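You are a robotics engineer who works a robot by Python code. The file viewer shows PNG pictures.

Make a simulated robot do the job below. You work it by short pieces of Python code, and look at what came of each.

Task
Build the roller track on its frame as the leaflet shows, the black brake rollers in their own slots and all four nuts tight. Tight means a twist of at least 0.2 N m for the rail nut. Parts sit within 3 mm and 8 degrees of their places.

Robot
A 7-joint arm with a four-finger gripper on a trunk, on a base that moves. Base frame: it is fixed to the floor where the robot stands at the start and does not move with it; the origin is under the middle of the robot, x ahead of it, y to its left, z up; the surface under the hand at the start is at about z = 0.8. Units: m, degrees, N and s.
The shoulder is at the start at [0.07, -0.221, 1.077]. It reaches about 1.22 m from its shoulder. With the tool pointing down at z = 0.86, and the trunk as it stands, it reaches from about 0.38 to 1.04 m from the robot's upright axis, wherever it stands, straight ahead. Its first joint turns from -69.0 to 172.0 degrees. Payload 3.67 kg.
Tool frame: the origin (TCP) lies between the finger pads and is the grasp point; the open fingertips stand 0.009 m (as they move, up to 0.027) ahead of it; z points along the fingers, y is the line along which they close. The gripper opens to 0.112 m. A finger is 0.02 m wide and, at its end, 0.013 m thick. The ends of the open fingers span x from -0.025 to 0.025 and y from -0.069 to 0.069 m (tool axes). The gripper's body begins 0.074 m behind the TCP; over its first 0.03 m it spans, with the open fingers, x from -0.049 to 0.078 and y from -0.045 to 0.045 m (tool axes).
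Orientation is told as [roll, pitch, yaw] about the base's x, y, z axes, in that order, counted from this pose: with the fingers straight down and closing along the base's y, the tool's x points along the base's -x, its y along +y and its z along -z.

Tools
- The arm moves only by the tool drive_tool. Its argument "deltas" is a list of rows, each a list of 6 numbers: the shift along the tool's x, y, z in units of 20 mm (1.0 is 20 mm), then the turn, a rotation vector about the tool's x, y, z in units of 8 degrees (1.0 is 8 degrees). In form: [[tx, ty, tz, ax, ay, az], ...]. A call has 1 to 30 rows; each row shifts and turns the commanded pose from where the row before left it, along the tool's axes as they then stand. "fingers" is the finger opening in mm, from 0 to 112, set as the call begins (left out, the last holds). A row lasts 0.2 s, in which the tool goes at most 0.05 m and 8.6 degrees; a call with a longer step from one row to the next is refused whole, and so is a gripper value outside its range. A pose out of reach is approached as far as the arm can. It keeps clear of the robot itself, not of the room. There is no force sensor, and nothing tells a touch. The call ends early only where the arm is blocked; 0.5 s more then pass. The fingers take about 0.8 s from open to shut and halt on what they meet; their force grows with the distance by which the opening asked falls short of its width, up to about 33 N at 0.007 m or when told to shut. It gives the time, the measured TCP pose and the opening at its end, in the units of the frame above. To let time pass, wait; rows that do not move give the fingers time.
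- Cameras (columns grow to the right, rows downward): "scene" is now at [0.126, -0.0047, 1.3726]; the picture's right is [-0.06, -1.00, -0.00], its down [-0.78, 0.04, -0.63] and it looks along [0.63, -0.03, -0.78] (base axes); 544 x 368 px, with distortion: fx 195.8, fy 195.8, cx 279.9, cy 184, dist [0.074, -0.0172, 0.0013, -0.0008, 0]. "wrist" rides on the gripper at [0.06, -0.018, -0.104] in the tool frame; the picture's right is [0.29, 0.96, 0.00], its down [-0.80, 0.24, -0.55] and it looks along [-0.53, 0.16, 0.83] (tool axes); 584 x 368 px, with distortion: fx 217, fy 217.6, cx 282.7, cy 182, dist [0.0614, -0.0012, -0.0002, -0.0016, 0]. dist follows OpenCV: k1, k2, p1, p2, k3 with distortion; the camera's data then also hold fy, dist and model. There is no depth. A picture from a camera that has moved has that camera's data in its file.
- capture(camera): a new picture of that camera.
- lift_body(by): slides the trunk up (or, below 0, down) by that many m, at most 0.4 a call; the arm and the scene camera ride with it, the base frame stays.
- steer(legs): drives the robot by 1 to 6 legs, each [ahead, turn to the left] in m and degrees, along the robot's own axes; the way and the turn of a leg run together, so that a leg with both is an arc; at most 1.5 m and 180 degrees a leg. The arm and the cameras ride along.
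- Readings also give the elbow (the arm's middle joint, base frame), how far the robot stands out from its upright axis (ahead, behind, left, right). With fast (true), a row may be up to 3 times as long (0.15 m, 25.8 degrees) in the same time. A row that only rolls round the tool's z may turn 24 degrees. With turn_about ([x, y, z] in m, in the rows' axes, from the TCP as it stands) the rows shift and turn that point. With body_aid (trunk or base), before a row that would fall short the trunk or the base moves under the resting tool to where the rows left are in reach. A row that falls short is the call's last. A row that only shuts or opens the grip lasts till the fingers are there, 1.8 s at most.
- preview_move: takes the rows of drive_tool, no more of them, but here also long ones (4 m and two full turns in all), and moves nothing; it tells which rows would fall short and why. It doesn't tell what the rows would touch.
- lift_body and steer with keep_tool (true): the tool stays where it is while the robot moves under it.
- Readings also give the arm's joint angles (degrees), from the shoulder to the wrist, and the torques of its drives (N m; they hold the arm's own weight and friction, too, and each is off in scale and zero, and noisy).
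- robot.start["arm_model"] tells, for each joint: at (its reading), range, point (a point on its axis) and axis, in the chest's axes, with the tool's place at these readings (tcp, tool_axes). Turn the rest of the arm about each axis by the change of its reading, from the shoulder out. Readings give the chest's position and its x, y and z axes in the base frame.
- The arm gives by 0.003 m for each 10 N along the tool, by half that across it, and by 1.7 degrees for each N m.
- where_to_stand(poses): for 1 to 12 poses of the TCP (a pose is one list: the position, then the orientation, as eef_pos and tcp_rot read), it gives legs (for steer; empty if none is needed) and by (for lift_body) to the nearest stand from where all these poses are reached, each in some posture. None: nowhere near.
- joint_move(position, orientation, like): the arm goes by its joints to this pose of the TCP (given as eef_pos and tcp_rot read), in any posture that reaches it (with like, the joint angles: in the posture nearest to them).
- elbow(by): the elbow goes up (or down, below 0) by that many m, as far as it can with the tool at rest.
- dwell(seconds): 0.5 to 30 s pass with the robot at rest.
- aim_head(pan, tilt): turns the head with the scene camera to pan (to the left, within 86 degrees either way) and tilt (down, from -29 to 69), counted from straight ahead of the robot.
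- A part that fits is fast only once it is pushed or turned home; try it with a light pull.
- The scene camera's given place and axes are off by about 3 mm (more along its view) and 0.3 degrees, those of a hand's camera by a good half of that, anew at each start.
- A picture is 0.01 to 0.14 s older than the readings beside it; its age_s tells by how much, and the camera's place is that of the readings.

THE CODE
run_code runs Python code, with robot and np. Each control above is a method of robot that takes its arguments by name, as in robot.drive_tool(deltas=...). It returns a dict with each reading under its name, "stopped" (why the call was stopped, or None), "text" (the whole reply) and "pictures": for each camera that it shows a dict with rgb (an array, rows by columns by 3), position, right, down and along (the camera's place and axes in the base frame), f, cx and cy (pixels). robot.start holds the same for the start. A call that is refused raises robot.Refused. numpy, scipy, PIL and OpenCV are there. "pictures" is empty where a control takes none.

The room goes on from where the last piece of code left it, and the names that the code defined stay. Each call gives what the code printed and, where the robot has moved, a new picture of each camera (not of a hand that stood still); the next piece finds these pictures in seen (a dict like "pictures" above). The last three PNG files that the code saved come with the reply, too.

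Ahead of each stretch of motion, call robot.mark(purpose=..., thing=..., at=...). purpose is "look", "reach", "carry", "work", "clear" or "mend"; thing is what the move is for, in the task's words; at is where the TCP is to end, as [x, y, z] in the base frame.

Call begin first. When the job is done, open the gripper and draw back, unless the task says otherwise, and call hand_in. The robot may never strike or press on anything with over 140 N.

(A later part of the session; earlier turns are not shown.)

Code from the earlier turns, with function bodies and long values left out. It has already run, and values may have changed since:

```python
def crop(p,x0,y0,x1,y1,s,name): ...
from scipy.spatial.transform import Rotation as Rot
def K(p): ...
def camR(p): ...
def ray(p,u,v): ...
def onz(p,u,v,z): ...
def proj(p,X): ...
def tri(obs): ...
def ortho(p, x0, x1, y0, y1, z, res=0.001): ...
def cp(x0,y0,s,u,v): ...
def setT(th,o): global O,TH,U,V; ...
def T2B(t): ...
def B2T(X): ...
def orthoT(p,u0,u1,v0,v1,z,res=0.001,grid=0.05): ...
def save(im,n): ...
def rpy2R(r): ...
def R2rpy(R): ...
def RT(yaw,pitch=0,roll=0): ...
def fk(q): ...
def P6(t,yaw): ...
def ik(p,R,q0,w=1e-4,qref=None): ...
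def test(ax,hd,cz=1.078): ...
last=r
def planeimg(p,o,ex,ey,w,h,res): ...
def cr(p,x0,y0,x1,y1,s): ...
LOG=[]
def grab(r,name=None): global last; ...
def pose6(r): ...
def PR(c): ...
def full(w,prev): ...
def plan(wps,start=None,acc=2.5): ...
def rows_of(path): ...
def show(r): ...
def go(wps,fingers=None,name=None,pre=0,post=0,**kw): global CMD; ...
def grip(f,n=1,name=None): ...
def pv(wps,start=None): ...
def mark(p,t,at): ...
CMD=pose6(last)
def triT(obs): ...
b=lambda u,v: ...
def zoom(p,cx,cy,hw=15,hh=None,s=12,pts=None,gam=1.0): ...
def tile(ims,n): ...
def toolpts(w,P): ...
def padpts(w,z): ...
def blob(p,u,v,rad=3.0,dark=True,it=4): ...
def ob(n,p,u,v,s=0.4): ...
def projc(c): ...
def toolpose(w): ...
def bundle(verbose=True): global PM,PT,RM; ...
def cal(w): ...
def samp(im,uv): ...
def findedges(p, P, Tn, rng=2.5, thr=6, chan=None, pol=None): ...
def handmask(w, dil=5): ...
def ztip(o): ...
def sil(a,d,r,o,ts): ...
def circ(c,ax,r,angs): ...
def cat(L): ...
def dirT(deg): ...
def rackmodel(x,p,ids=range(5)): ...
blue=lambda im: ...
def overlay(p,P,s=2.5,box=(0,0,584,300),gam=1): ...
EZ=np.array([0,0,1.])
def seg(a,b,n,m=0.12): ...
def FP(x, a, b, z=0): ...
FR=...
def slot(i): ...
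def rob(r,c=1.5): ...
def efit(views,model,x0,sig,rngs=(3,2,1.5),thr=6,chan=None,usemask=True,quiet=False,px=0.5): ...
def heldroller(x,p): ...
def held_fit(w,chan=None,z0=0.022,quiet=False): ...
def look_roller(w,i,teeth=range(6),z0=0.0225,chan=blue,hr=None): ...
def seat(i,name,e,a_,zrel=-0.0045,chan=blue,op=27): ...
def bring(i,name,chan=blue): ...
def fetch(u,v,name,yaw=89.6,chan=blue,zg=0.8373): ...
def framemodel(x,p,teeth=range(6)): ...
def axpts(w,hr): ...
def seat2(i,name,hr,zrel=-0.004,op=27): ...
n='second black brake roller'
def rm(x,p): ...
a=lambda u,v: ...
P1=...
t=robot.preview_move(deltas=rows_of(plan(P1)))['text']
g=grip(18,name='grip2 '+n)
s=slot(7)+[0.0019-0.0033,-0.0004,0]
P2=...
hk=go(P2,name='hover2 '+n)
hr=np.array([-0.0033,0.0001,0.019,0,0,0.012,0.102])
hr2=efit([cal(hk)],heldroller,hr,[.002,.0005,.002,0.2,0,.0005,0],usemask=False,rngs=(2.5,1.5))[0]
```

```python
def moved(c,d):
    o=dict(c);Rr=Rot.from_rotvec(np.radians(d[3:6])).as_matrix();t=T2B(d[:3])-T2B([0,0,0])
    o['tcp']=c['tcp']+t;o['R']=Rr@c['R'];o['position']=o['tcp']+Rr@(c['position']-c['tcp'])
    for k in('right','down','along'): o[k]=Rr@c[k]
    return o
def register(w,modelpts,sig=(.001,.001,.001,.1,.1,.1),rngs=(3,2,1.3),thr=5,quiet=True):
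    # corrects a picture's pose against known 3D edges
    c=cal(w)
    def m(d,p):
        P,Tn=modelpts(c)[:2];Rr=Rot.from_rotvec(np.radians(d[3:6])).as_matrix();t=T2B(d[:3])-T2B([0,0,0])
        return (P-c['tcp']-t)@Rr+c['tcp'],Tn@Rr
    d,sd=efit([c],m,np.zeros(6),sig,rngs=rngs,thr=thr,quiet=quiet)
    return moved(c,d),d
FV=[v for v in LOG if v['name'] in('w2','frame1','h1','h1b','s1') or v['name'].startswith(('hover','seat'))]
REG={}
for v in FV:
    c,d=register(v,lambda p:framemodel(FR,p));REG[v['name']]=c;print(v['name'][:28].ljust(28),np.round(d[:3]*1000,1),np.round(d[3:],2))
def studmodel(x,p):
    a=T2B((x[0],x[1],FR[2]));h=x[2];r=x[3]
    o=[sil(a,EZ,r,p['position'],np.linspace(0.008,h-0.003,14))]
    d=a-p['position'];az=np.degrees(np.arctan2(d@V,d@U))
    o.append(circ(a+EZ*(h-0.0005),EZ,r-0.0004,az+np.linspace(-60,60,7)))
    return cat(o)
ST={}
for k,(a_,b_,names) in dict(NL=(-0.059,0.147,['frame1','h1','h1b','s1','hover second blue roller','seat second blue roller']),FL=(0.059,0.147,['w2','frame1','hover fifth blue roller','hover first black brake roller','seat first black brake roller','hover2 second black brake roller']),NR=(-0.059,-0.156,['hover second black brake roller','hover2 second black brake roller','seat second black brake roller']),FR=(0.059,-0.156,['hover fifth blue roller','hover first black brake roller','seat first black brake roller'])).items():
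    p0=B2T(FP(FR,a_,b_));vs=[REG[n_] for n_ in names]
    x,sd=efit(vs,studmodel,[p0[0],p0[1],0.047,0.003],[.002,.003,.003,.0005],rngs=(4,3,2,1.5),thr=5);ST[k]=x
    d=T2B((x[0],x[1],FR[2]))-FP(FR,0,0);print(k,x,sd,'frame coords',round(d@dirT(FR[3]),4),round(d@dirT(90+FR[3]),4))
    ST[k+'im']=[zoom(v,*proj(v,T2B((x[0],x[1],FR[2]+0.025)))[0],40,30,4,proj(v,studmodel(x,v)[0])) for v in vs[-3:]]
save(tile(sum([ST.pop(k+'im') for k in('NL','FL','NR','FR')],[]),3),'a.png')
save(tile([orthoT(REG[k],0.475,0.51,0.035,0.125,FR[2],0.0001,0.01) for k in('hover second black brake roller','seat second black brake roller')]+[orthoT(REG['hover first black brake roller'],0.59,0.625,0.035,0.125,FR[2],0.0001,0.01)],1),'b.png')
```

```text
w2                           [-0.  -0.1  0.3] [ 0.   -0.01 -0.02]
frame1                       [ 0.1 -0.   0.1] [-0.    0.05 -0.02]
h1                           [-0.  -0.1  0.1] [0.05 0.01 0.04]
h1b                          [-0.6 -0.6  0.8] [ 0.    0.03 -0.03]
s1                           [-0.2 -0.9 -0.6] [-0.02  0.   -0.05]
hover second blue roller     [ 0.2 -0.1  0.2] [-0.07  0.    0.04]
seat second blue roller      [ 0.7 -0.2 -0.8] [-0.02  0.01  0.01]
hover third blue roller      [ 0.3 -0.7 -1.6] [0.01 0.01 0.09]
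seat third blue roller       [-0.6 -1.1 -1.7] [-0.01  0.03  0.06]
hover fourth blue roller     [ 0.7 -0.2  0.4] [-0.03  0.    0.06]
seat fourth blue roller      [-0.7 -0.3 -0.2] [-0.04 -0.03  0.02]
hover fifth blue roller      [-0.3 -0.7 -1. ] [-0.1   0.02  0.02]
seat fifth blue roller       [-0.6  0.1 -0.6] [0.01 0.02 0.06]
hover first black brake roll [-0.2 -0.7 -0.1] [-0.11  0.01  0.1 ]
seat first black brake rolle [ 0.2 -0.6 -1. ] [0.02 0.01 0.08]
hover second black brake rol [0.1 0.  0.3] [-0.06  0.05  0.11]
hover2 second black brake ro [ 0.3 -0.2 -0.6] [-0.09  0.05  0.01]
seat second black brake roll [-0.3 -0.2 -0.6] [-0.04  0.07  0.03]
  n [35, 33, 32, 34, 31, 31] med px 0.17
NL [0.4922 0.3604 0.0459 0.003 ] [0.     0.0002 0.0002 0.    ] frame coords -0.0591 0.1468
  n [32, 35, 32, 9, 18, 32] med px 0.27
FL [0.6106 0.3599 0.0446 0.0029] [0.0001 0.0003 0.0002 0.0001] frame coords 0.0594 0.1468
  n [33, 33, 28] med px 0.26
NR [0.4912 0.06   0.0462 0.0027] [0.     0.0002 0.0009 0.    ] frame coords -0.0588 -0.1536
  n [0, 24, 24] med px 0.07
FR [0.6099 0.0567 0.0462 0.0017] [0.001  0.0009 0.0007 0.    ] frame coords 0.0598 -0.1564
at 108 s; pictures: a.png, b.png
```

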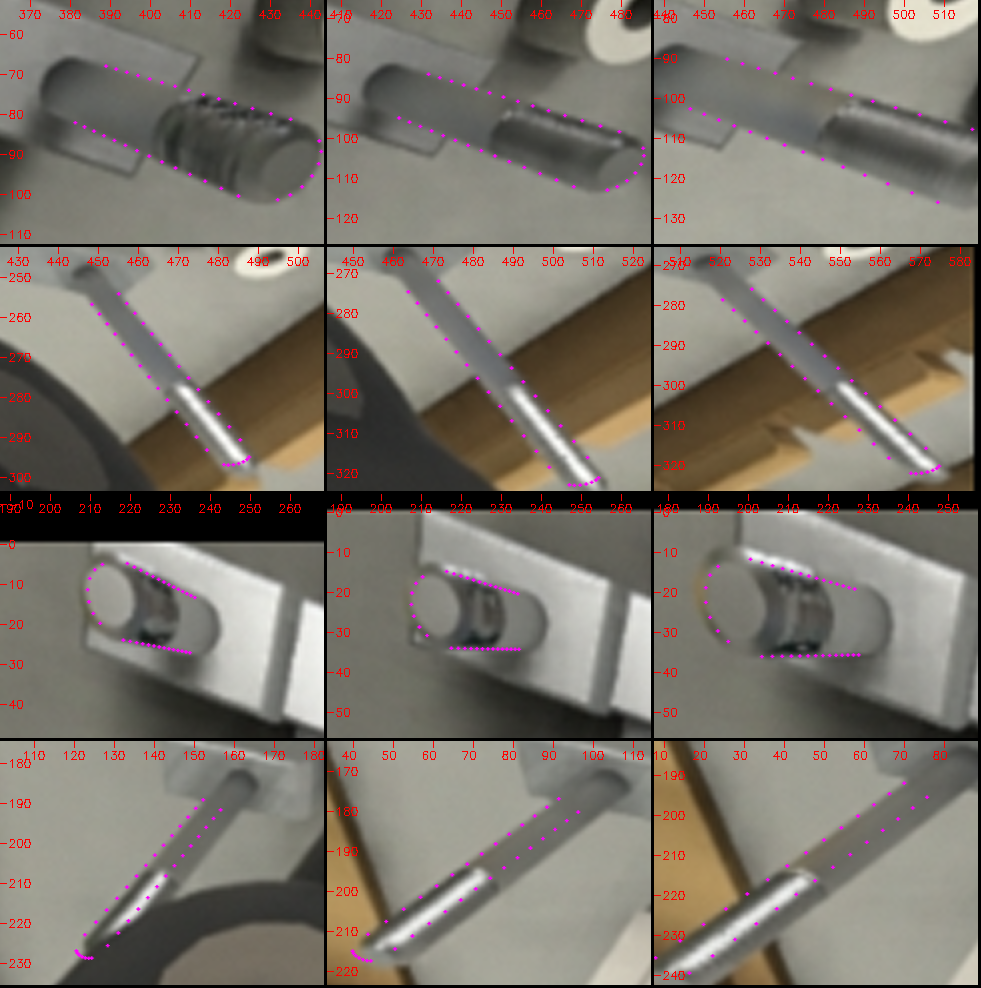

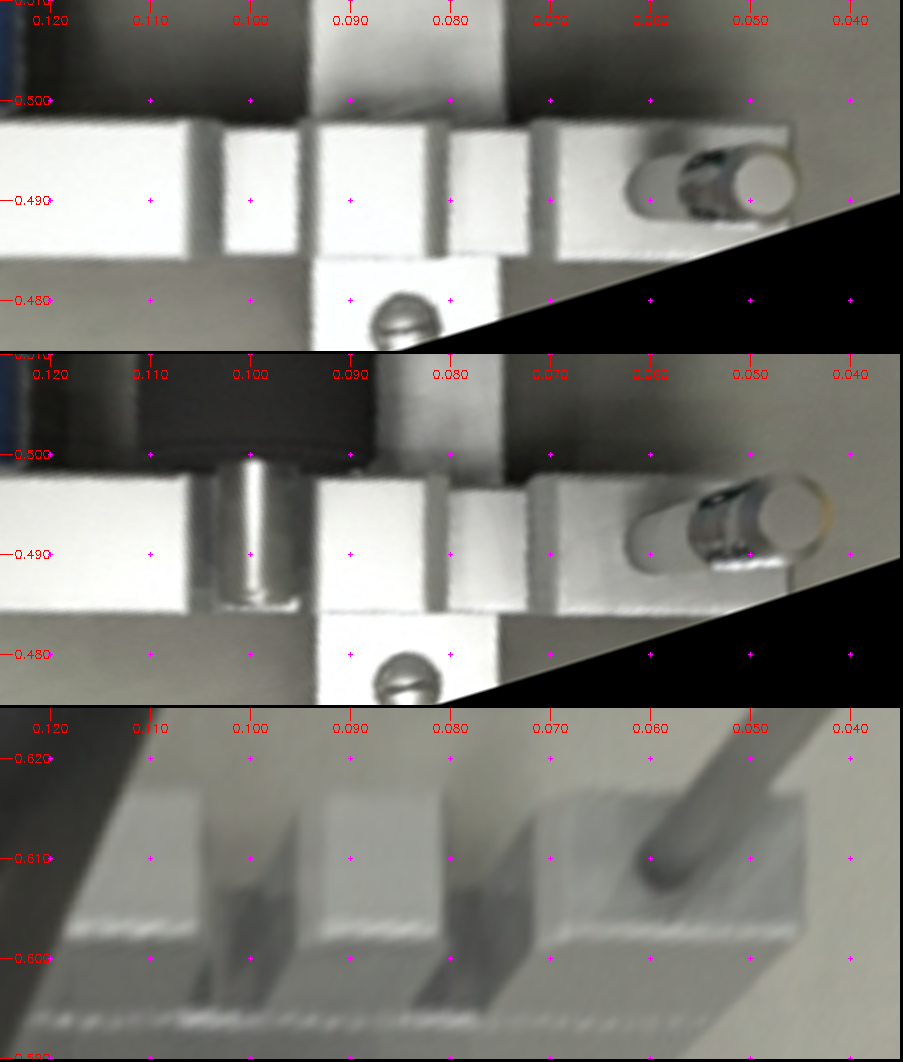

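```python
byname=lambda s:[v for v in LOG if v['name']==s][-1]
def plate_outline(d):
    h1,h2,h3,l1,l2,l3=d
    half=[(0,l1),(h1,l1),(h1,l2),(h2,l2),(h2,l3),(h3,l3)]
    return half+[(a,-b) for a,b in half[::-1]]
def plate_edges(o,ea,el,en,d,t,cam,step=0.004):
    # o: middle of the bottom edge at mid thickness; ea up, el along, en normal. Silhouette edges only
    pts=plate_outline(d);out=[]
    for i in range(len(pts)):
        a=o+pts[i][0]*ea+pts[i][1]*el;b=o+pts[(i+1)%len(pts)][0]*ea+pts[(i+1)%len(pts)][1]*el
        da=pts[(i+1)%len(pts)][0]-pts[i][0];db=pts[(i+1)%len(pts)][1]-pts[i][1]
        nout=-db*ea+da*el
        s=np.sign((cam-o)@en);vis=(cam-(a+b)/2)@nout>0
        off=en*t/2*(-s if vis else s)
        out.append(seg(a+off,b+off,[3,3,3,4,6,16,6,4,3,3,3,16][i],0.2 if i not in(5,11) else 0.04))
    return cat(out)
def plateflat(x,p):
    ea=dirT(x[3]);el=dirT(90+x[3]);return plate_edges(T2B(x[:3]),ea,el,EZ,x[5:11],x[4],p['position'])
red=lambda im:im[...,0]-im[...,1]
PVs=[cal(byname(s)) for s in('over fifth blue roller','at fifth blue roller','over second black brake roller','at second black brake roller','grip2 second black brake roller')]
x0=[0.877,0.541,0.802,0,0.007,0.010,0.022,0.048,0.051,0.065,0.046]
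PL,sd=efit(PVs,plateflat,x0,[.003,.003,.003,1,.002]+[.002]*6,chan=red,rngs=(4,3,2),thr=8);print(PL,sd)
for v in PVs: print(efit([v],plateflat,PL,[.003,.003,0,1,0]+[0]*6,chan=red,rngs=(3,2),thr=8)[0][:4])
save(tile([overlay(v,plateflat(PL,v)[0],3,b) for v,b in((PVs[0],(0,0,150,180)),(PVs[1],(0,0,150,220)),(PVs[2],(340,80,490,260)),(PVs[4],(350,100,500,280)))],4),'a.png')
P3=[([CMD[0],CMD[1],0.92],dict(b=0.04)),([0.63,0.48,0.93,0],dict(b=0.06)),([0.861,0.541,0.92,0],dict(b=0.03)),[0.861,0.541,0.813]]
pv(P3)
```

```text
n [33, 23, 35, 32, 34] med px 0.36
[ 0.8754  0.541   0.8035 -0.7074  0.0052  0.01    0.0227  0.0485  0.0511  0.0651  0.0458] [0.0004 0.0011 0.0002 0.1416 0.0006 0.0002 0.0005 0.0005 0.0011 0.0011 0.0011]
  n [33] med px 0.13
[ 0.8755  0.5415  0.8035 -0.791 ]
  n [23] med px 0.16
[ 0.8755  0.5409  0.8035 -0.8966]
  n [36] med px 0.22
[ 0.876   0.5411  0.8035 -0.4569]
  n [32] med px 0.23
[ 0.8749  0.5408  0.8035 -0.418 ]
  n [32] med px 0.43
[ 0.8749  0.5409  0.8035 -0.555 ]
19 every row is in reach
at 108 s; pictures: scene, wrist, a.png
```

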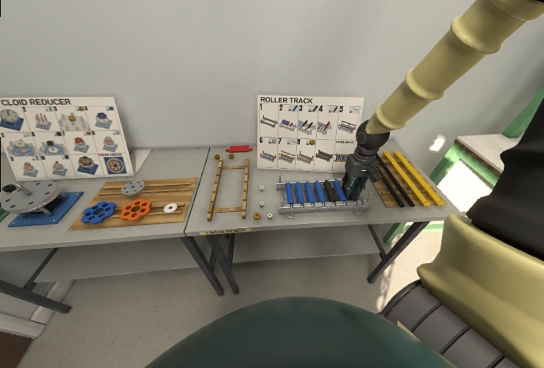

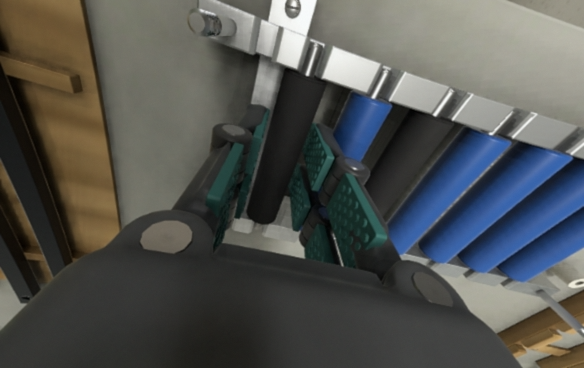

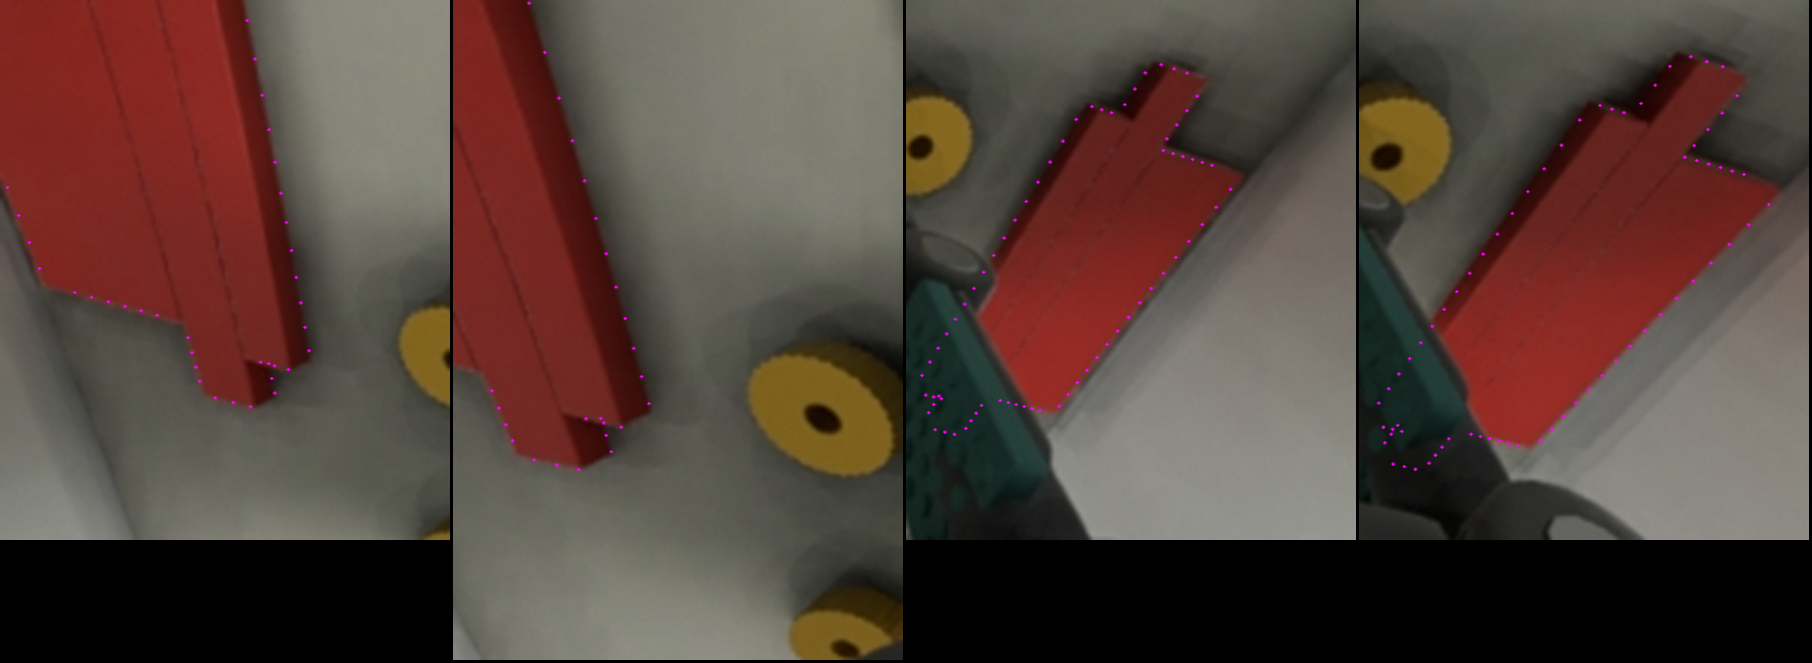

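```python
PL2,sd=efit(PVs,plateflat,[0.8754,0.541,0.802,-0.6,0.008,0.010,0.022,0.048,0.051,0.065,0.046],[.003,.003,.003,1,.002]+[.001]*6,rngs=(2,1.5),thr=5);print(PL2,sd)
def pvl(poses):
    print(robot.preview_move(deltas=rows_of([CMD]+[np.array(p,float) for p in poses]))['text'])
seq=[[CMD[0],CMD[1],0.92,0,0,0],[0.63,0.48,0.93,0,0,0],[0.861,0.541,0.92,0,0,0],[0.861,0.541,0.813,0,0,0],[0.85,0.541,0.92,0,0,0],[0.63,0.5,0.94,-35,0,0],[0.551,0.31,0.94,-90,0,0],[0.551,0.31,0.856,-90,0,0],[0.551,0.31,0.9,-90,0,0],[0.551,0.26,0.92,-90,35,0],[0.551,0.22,0.9,-90,70,0],[0.551,0.235,0.868,-90,70,0],[0.551,0.235,0.92,-90,70,0],[0.551,0.17,0.93,-90,25,0],[0.551,0.1,0.92,-90,-20,0],[0.551,0.1,0.86,-90,-20,0]]
pvl(seq)
cpos=np.array(last['chest position']);cR=np.array(last['chest axes']).T
q=np.array(last['joint angles'])
for p in seq:
    pp,RR=PR(np.array(p,float));q,e_=ik(cR.T@(pp-cpos),cR.T@RR,q);print(p,np.round(q),round(e_,4))
```

```text
n [16, 10, 36, 34, 34] med px 0.34
[ 0.8759  0.5411  0.8026 -0.3668  0.0071  0.0076  0.0225  0.0481  0.0511  0.0649  0.046 ] [0.0005 0.0006 0.0003 0.2847 0.0007 0.0002 0.0006 0.0006 0.0006 0.0006 0.0006]
every row is in reach
[np.float64(0.5488335791972923), np.float64(0.09870112555304772), 0.92, 0, 0, 0] [170.  26. -25. 130. -35. -34.  20.] 0.0
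[0.63, 0.48, 0.93, 0, 0, 0] [149.   4.  11. 112. -14. -39.  39.] 0.0
[0.861, 0.541, 0.92, 0, 0, 0] [128.   4.  11.  72. -13. -58.  31.] 0.0
[0.861, 0.541, 0.813, 0, 0, 0] [121.   4.  11.  72. -14. -50.  32.] 0.0
[0.85, 0.541, 0.92, 0, 0, 0] [129.   4.  11.  74. -13. -57.  32.] 0.0
[0.63, 0.5, 0.94, -35, 0, 0] [150.  -6.   6. 110.   3. -39.  60.] 0.0
[0.551, 0.31, 0.94, -90, 0, 0] [159.  -7. -13. 130.  21. -33.  83.] 0.0
[0.551, 0.31, 0.856, -90, 0, 0] [150.  -3. -11. 131.  22. -22.  82.] 0.0
[0.551, 0.31, 0.9, -90, 0, 0] [155.  -5. -12. 131.  21. -27.  82.] 0.0
[0.551, 0.26, 0.92, -90, 35, 0] [166.  32. -18. 131.  21. -29.  64.] 0.0
[0.551, 0.22, 0.9, -90, 70, 0] [170.  56. -30. 126.  34. -47.  38.] 0.0
[0.551, 0.235, 0.868, -90, 70, 0] [165.  60. -26. 126.  34. -43.  37.] 0.0
[0.551, 0.235, 0.92, -90, 70, 0] [170.  54. -28. 127.  37. -46.  38.] 0.0
[0.551, 0.17, 0.93, -90, 25, 0] [164.  18. -31. 130.  30. -37.  51.] 0.0
[0.551, 0.1, 0.92, -90, -20, 0] [146. -14. -38. 132.  24. -26.  62.] 0.0
[0.551, 0.1, 0.86, -90, -20, 0] [141. -11. -35. 132.  27. -19.  62.] 0.0
at 108 s; pictures: scene, wrist
```

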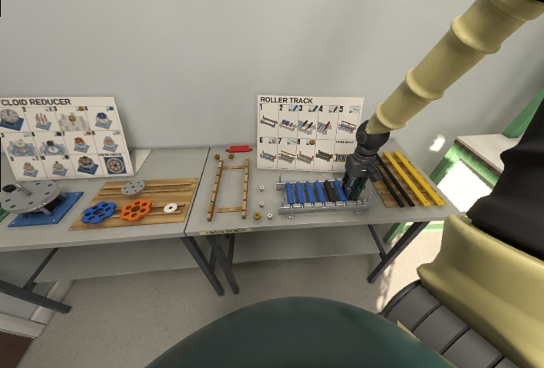

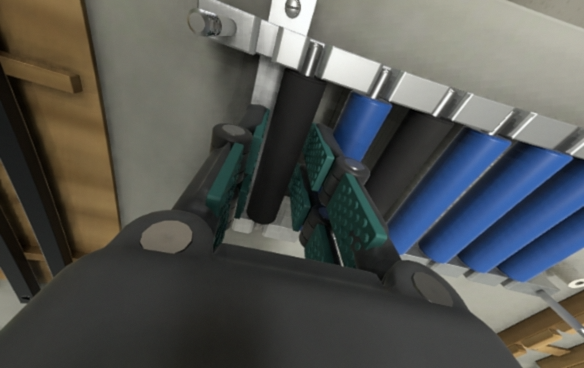

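```python
n='red end stop'
mark("reach",n,(0.8596,0.541,0.812))
P3=[([CMD[0],CMD[1],0.915],dict(b=0.04)),([0.62,0.51,0.93,-0.5],dict(b=0.08)),([0.85,0.541,0.925,-0.5],dict(b=0.03)),[0.856,0.541,0.895]]
w=go(P3,name='over red')
c=cal(w);x,_=efit([c],plateflat,np.r_[0.8755,0.541,0.8018,-0.55,0.008,0.010,0.0225,0.048,0.0511,0.065,0.046],[.003,.003,0,1,0]+[0]*6,chan=red,rngs=(3,2),thr=8);print(x[:4])
save(overlay(c,plateflat(x,c)[0],2.5),'a.png')
```

```text
t=112.0 at [0.8561 0.5416 0.899 ] [-0.8  0.1  0. ] err mm [0.1 0.6 4. ] [-0.3  0.1  0. ] open 0.027 stop None 
   q [126.6, 5.3, 13.2, 72.7, -16.6, -56.2, 34.2] tau [46.96, -0.38, 4.84, -12.32, -0.13, -0.27, 0.0] chest z 1.077
  n [10] med px 0.33
[ 0.8761  0.541   0.8018 -0.6617]
at 112 s; pictures: scene, wrist, a.png
```

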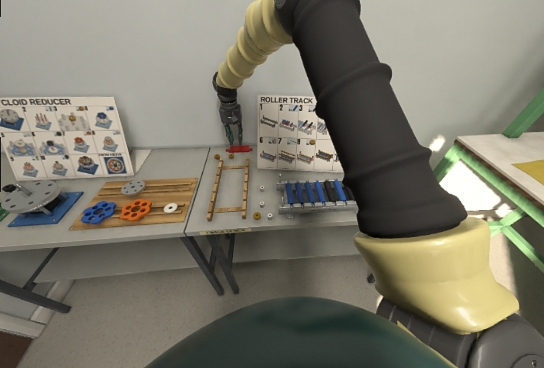

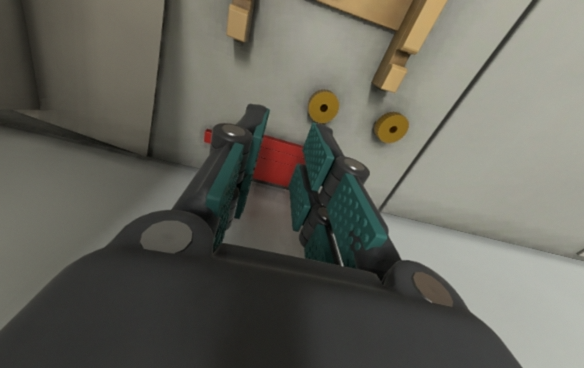

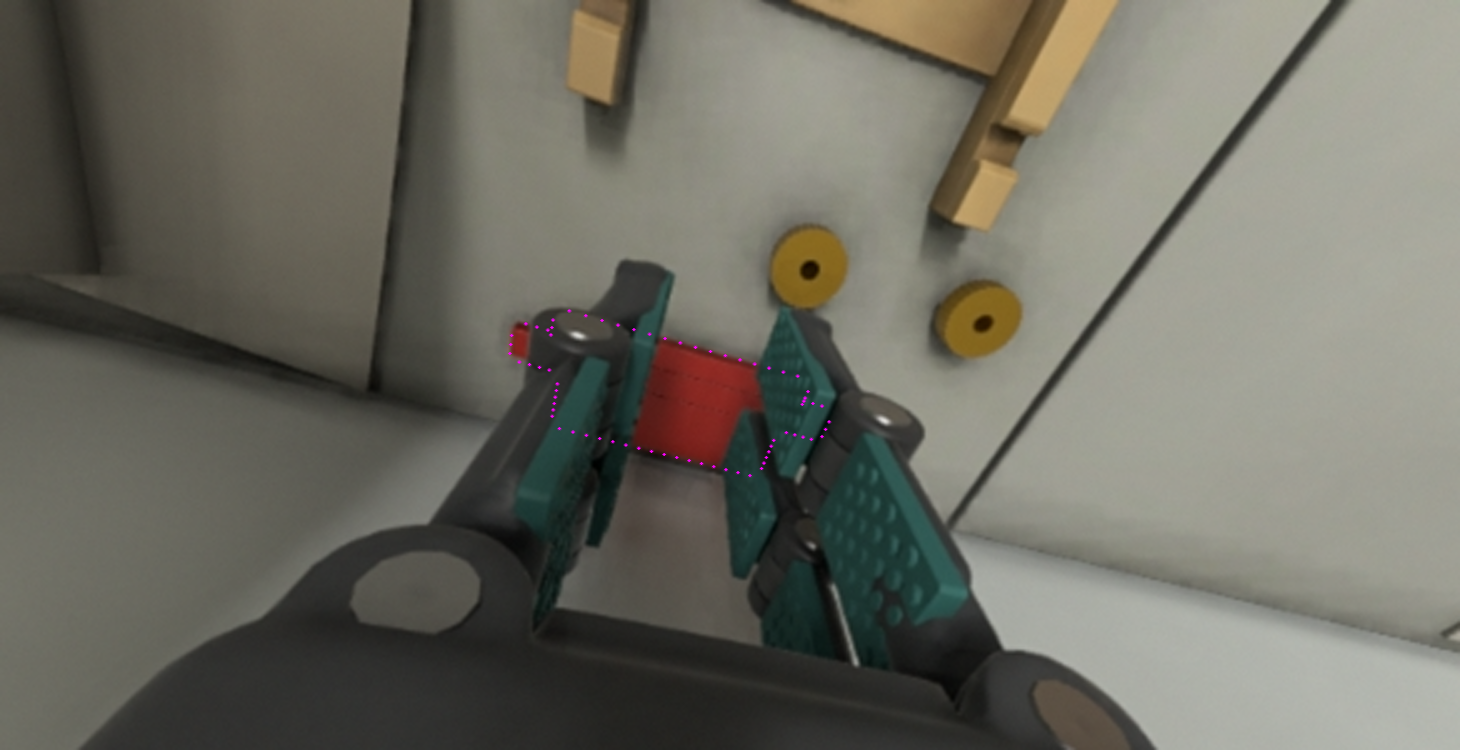

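```python
w=go([([0.8594,0.541,0.85],dict(v=0.1,b=0.01)),([0.8594,0.541,0.819],dict(v=0.06))],fingers=112,name='above red')
PL=np.r_[0.8757,0.541,0.8018,-0.55,0.008,0.010,0.0225,0.048,0.0511,0.065,0.046]
def look_flat(w,PL,sig=(.003,.003,.002,1)):
    c=cal(w);x,sd=efit([c],plateflat,PL,list(sig)+[0]*7,chan=red,rngs=(4,2.5,1.5),thr=8);print(x[:4],sd[:4],'tcp',B2T(c['tcp']))
    o=T2B(x[:3]);h=w['opening']/2
    for s in(-1,1):
        p=c['tcp']+c['R']@[-0.0247,s*h,ztip(w['opening'])]-o;print(' far corner in plate axes (up,along,normal) mm',np.round(np.array([p@dirT(x[3]),p@dirT(90+x[3]),p[2]])*1000,1))
    save(overlay(c,plateflat(x,c)[0],2.5),'a.png');return x
x=look_flat(w,PL)
```

```text
t=113.6 at [0.8605 0.5401 0.8211] [-0.7  0.3  0.1] err mm [ 1.1 -0.9  2.1] [-0.2  0.3  0.1] open 0.1119 stop None 
   q [121.2, 4.6, 12.3, 71.9, -16.5, -51.5, 34.0] tau [47.78, -0.42, 4.74, -12.02, -0.05, -0.21, -0.04] chest z 1.077
  n [42] med px 0.15
[ 0.8766  0.5405  0.8008 -0.6293] [0.0003 0.0002 0.0004 0.1653] tcp [0.8588 0.541  0.8208]
 far corner in plate axes (up,along,normal) mm [  6.8 -55.7  10.8]
 far corner in plate axes (up,along,normal) mm [ 6.9 56.2 10.8]
at 114 s; pictures: scene, wrist, a.png
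```

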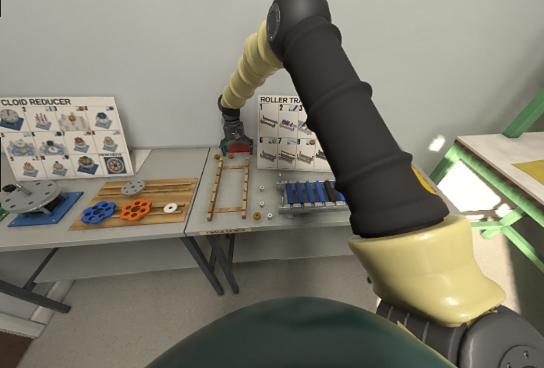

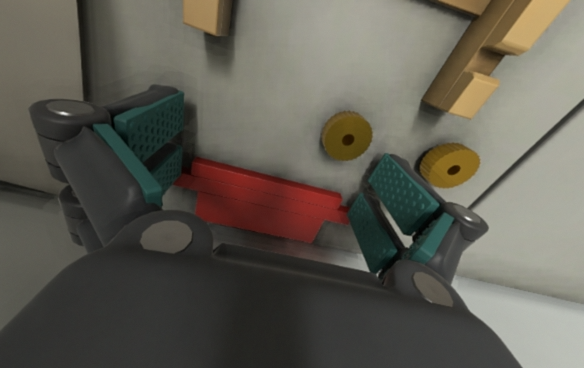

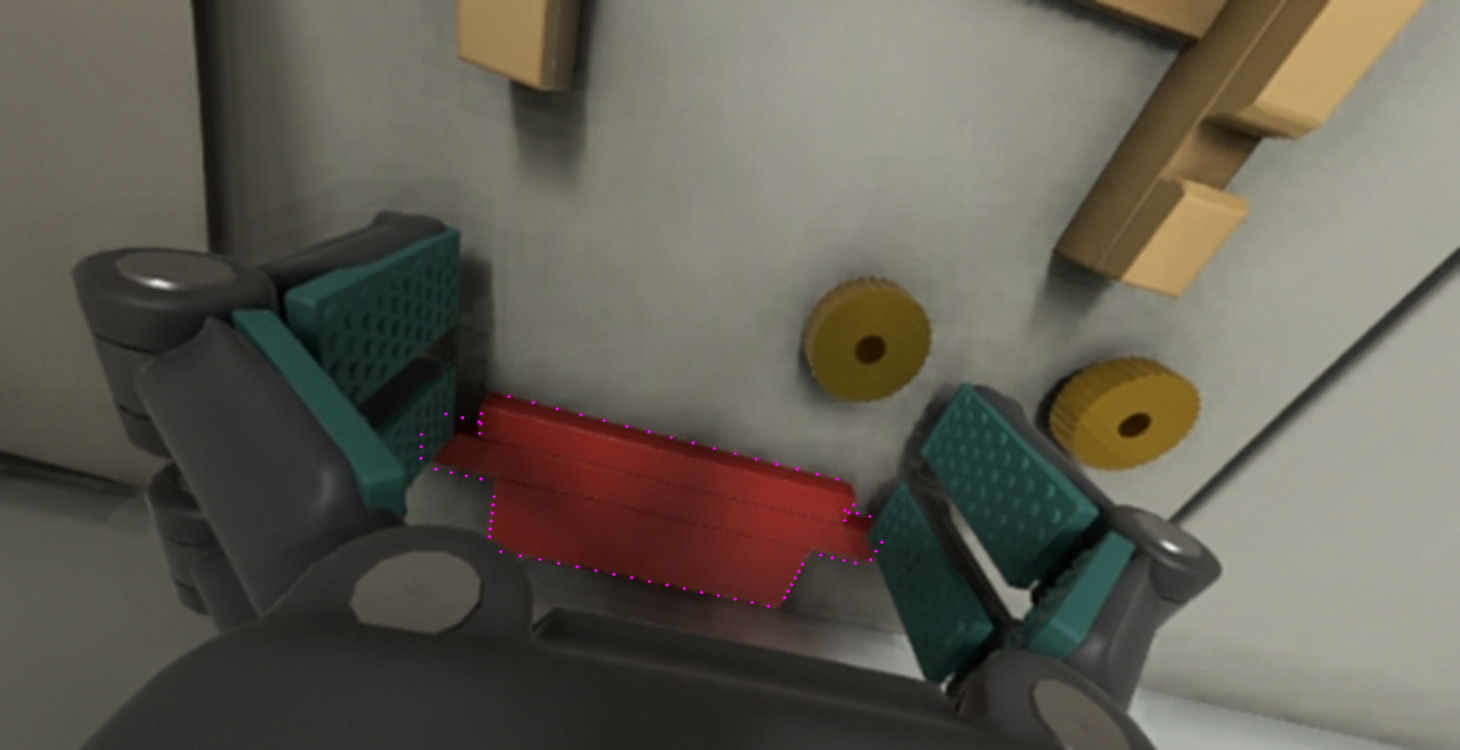

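```python
w=go([([CMD[0]+0.0011,CMD[1],CMD[2]-0.002],dict(v=0.03,b=0.001)),([CMD[0]+0.0011,CMD[1],CMD[2]-0.0087],dict(v=0.03))],name='at red')
x=look_flat(w,PL)
```

```text
t=114.2 at [0.8605 0.5415 0.8129] [-0.7  0.4  0. ] err mm [-0.   0.5  2.6] [-0.2  0.4  0. ] open 0.1119 stop None 
   q [120.6, 4.6, 12.2, 71.7, -16.5, -51.0, 33.9] tau [47.61, 0.07, 4.74, -12.27, -0.06, -0.21, -0.13] chest z 1.077
  n [40] med px 0.14
[ 0.878   0.5423  0.8007 -0.6445] [0.0003 0.0003 0.0004 0.1773] tcp [0.86   0.542  0.8129]
 far corner in plate axes (up,along,normal) mm [  6.7 -56.5   3.1]
 far corner in plate axes (up,along,normal) mm [ 6.7 55.4  3. ]
at 114 s; pictures: scene, wrist, a.png
```

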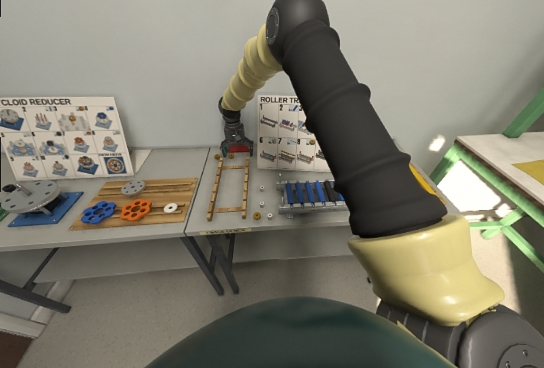

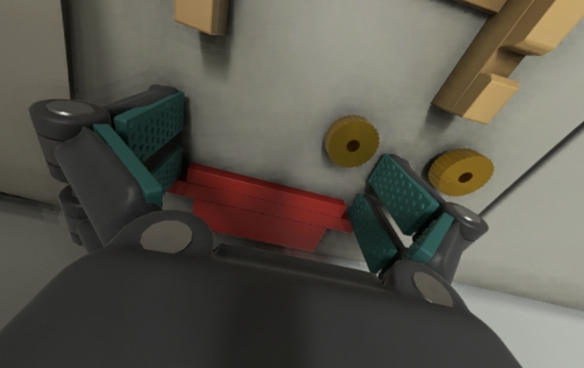

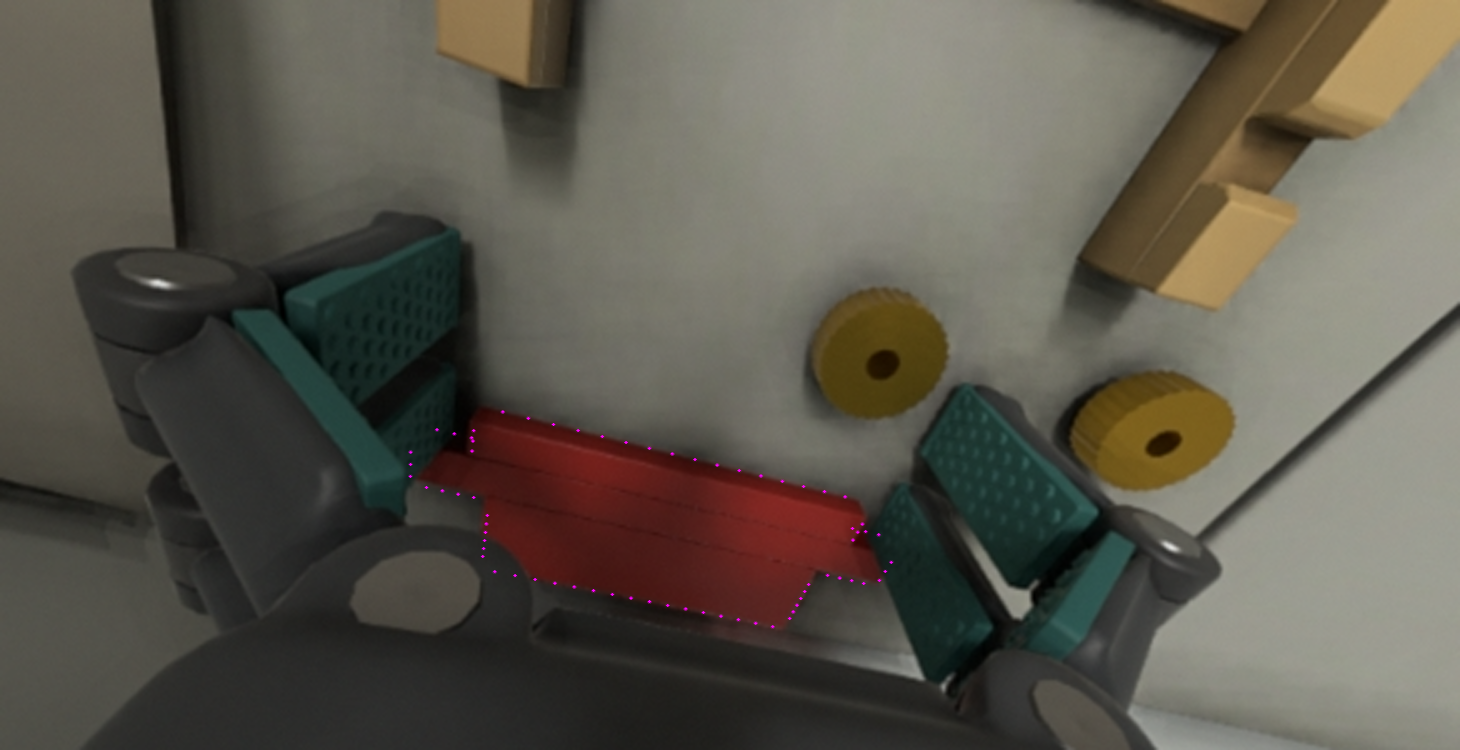

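```python
w=go([([CMD[0]+0.0017,CMD[1]-0.0003,CMD[2]-0.0012],dict(v=0.03))],name='at red2')
x=look_flat(w,PL)
g=grip(88,name='grip red')
x=look_flat(g,PL)
```

```text
t=114.9 at [0.8624 0.5413 0.8104] [-0.7  0.3  0.1] err mm [0.2 0.6 1.3] [-0.2  0.3  0.1] open 0.1119 stop None 
   q [120.3, 4.6, 12.2, 71.3, -16.5, -51.1, 33.8] tau [47.92, -0.59, 4.77, -12.03, -0.07, -0.19, -0.01] chest z 1.077
  n [38] med px 0.12
[ 0.8794  0.542   0.8004 -0.6721] [0.0003 0.0003 0.0004 0.1806] tcp [0.862  0.5414 0.8109]
 far corner in plate axes (up,along,normal) mm [  7.3 -56.7   1.3]
 far corner in plate axes (up,along,normal) mm [ 7.2 55.2  1.4]
t=115.5 at [0.8626 0.54   0.8155] [-0.7  0.2  0.1] err mm [ 0.4 -0.7  6.4] [-0.2  0.2  0.1] open 0.102 stop None 
   q [120.5, 4.6, 12.2, 71.4, -16.5, -51.2, 33.8] tau [42.94, -0.01, 3.79, -10.84, -0.21, 0.51, 0.03] chest z 1.0772
  n [37] med px 0.08
[ 0.8798  0.5407  0.8015 -0.7511] [0.0003 0.0003 0.0004 0.1798] tcp [0.8622 0.5402 0.8159]
 far corner in plate axes (up,along,normal) mm [  7.2 -51.6   0.8]
 far corner in plate axes (up,along,normal) mm [ 7.1 50.4  0.8]
at 116 s; pictures: scene, wrist, a.png
```

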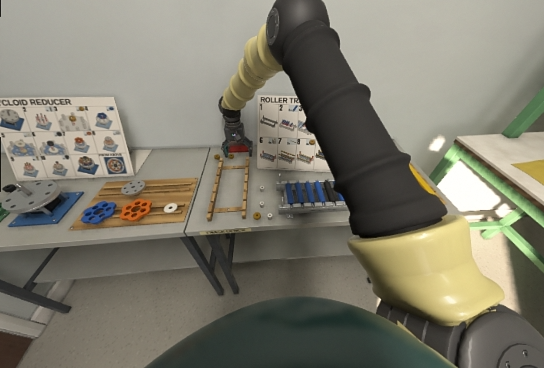

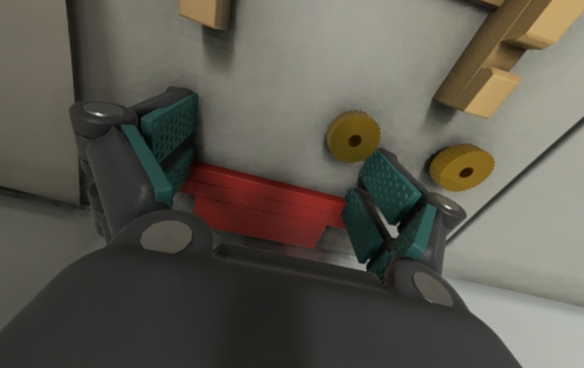

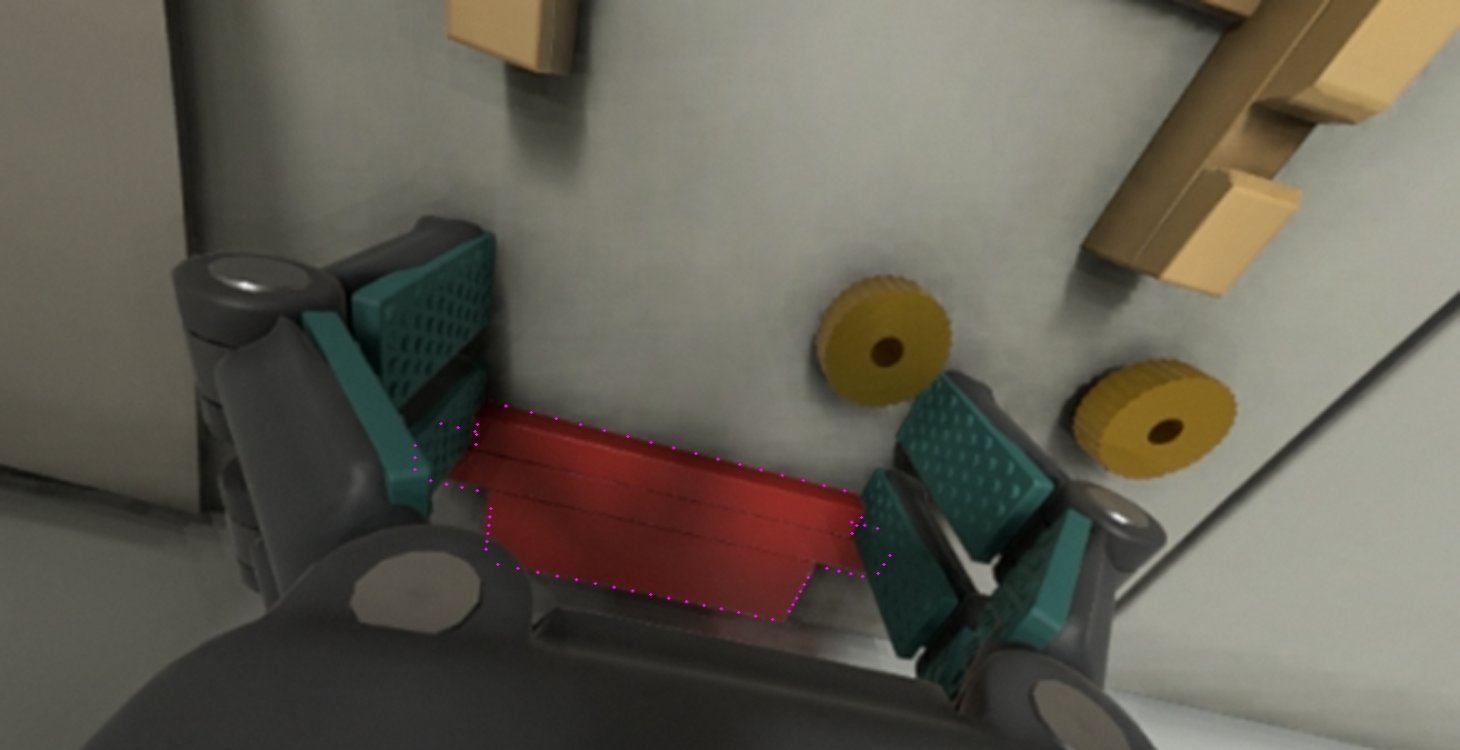

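```python
for s in('above red','at red','at red2','grip red'):
    v=byname(s);c=cal(v)
    n2=B2T(onz(c,*blob(c,*proj(c,T2B((0.8337,0.5731,0.8140)))[0],9),0.8138));n3=B2T(onz(c,*blob(c,*proj(c,T2B((0.8349,0.6394,0.814)))[0],9),0.8138))
    print(s,n2,n3,np.linalg.norm(n2-n3),v['q'])
def padpts(w,z=None):
    c=cal(w);h=w['opening']/2;z=ztip(w['opening']) if z is None else z
    return proj(c,toolpts(c,[[x,y,z] for y in(-h,h) for x in (0.0247,0.005,-0.005,-0.0247)]))
a2=byname('at red2')
save(tile([zoom(v,cx,cy,38,55,7,padpts(v),0.55) for v in(a2,g) for cx,cy in((185,140),(360,190))],2),'a.png')
```

```text
above red [0.8327 0.5722 0.8138] [0.8338 0.6386 0.8138] 0.06637141937870215 [121.2, 4.6, 12.3, 71.9, -16.5, -51.5, 34.0]
at red [0.8337 0.5738 0.8138] [0.8347 0.6405 0.8138] 0.06677454546857083 [120.6, 4.6, 12.2, 71.7, -16.5, -51.0, 33.9]
at red2 [0.8331 0.5734 0.8138] [0.8342 0.6399 0.8138] 0.06653518189331165 [120.3, 4.6, 12.2, 71.3, -16.5, -51.1, 33.8]
grip red [0.8342 0.5731 0.8138] [0.8352 0.6403 0.8138] 0.06725018243468786 [120.5, 4.6, 12.2, 71.4, -16.5, -51.2, 33.8]
at 116 s; pictures: a.png
```

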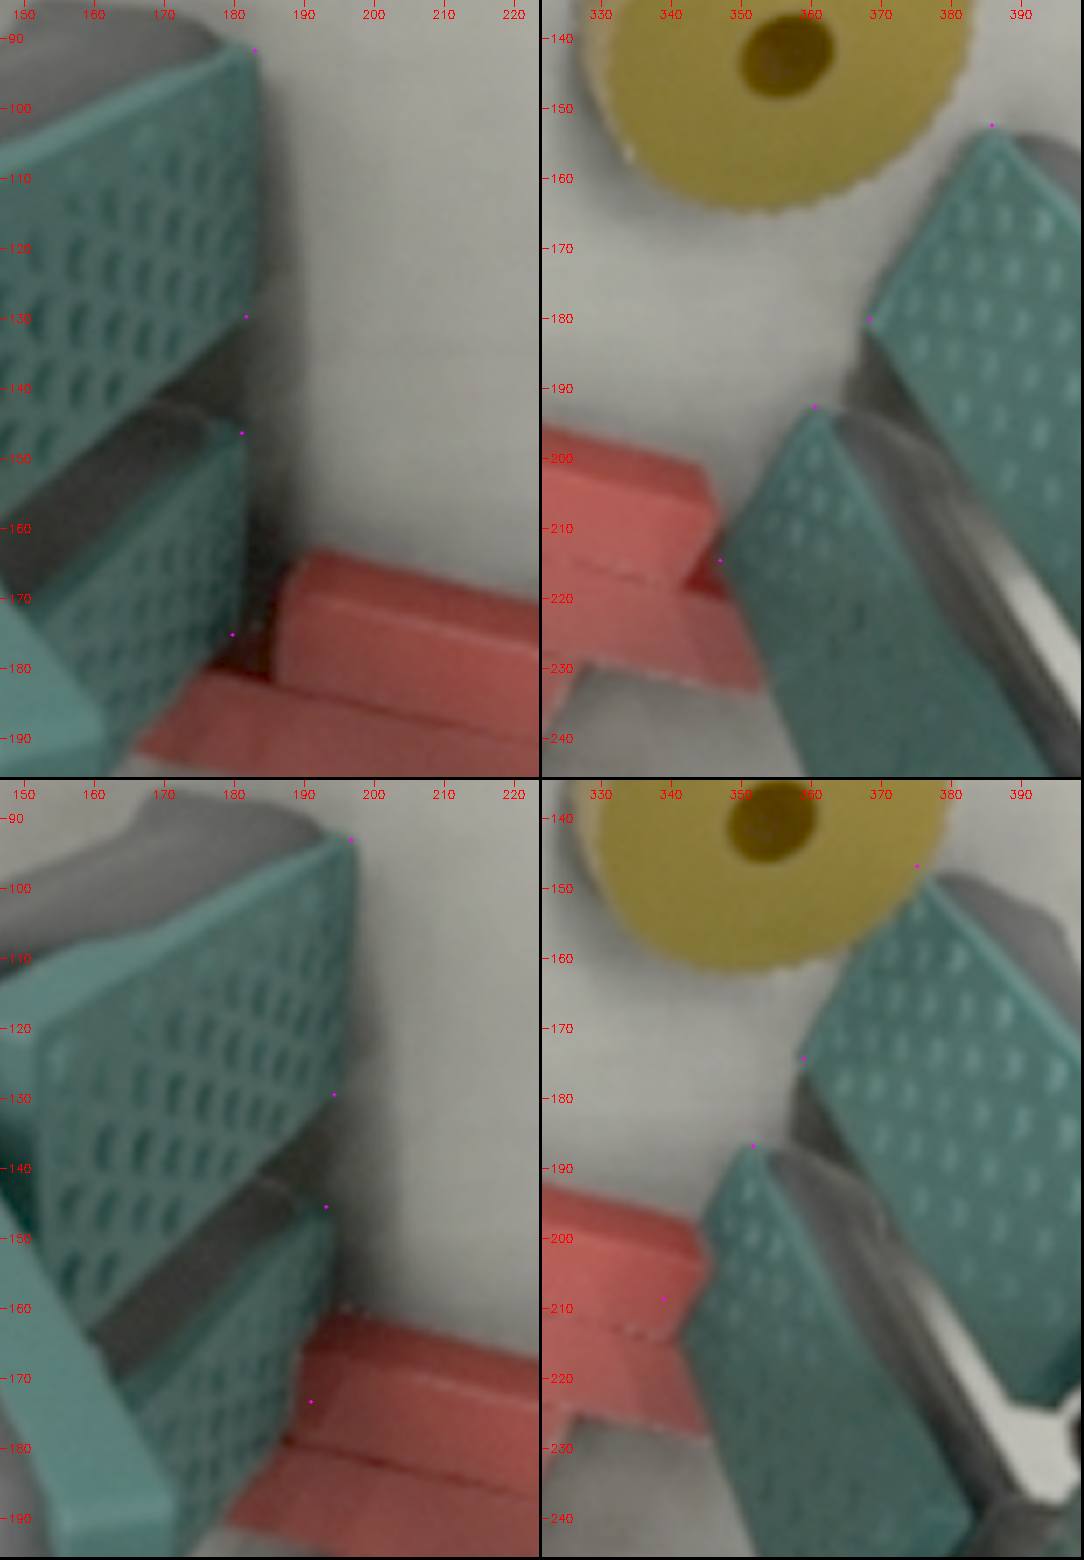

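```python
mark("carry",n,(0.551,0.310,0.856))
w=go([([CMD[0]-0.001,CMD[1],0.83],dict(v=0.05,b=0.005)),([0.85,CMD[1],0.875],dict(v=0.1))],name='lift red')
DIM=np.array([0.010,0.0225,0.048,0.0511,0.065,0.046])
def heldplate(x,p,t=0.006):
    # x: bottom-edge middle in tool axes, pitch about tool y (0 = lying across the tool, top edge toward -x), two small turns
    Rl=Rot.from_euler('yxz',x[3:6],degrees=True).as_matrix();Rw=p['R']@Rl
    return plate_edges(p['tcp']+p['R']@x[:3],Rw@[-1,0,0],Rw@[0,1,0],Rw@[0,0,-1],DIM,x[6],p['position'])
for v in(g,w):
    c=cal(v);hp,sd=efit([c],heldplate,[-0.0172,0,0.0125,0,0,0,0.006],[.003,.002,.003,5,1,1,0.0],chan=red,rngs=(5,3,1.5),thr=8);print(hp,sd)
save(overlay(c,heldplate(hp,c)[0],2.5),'a.png')
```

```text
t=116.9 at [0.8495 0.5402 0.8771] [-0.9  0.2  0.1] err mm [-0.5 -0.5  2.1] [-0.4  0.2  0.1] open 0.102 stop None 
   q [125.9, 5.1, 13.0, 74.0, -16.7, -54.3, 34.5] tau [46.14, -0.51, 5.3, -12.6, 0.01, -0.28, -0.13] chest z 1.0778
  n [37] med px 0.12
[-0.0164  0.0004  0.0138 -1.9917  0.3429  0.2806  0.006 ] [0.0011 0.0008 0.0019 1.1084 0.6161 0.4595 0.    ]
  n [37] med px 0.14
[-0.0167  0.0004  0.0143 -2.0808  0.2136  0.0608  0.006 ] [0.0012 0.0008 0.0019 1.1593 0.6265 0.4703 0.    ]
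at 117 s; pictures: scene, wrist, a.png
```

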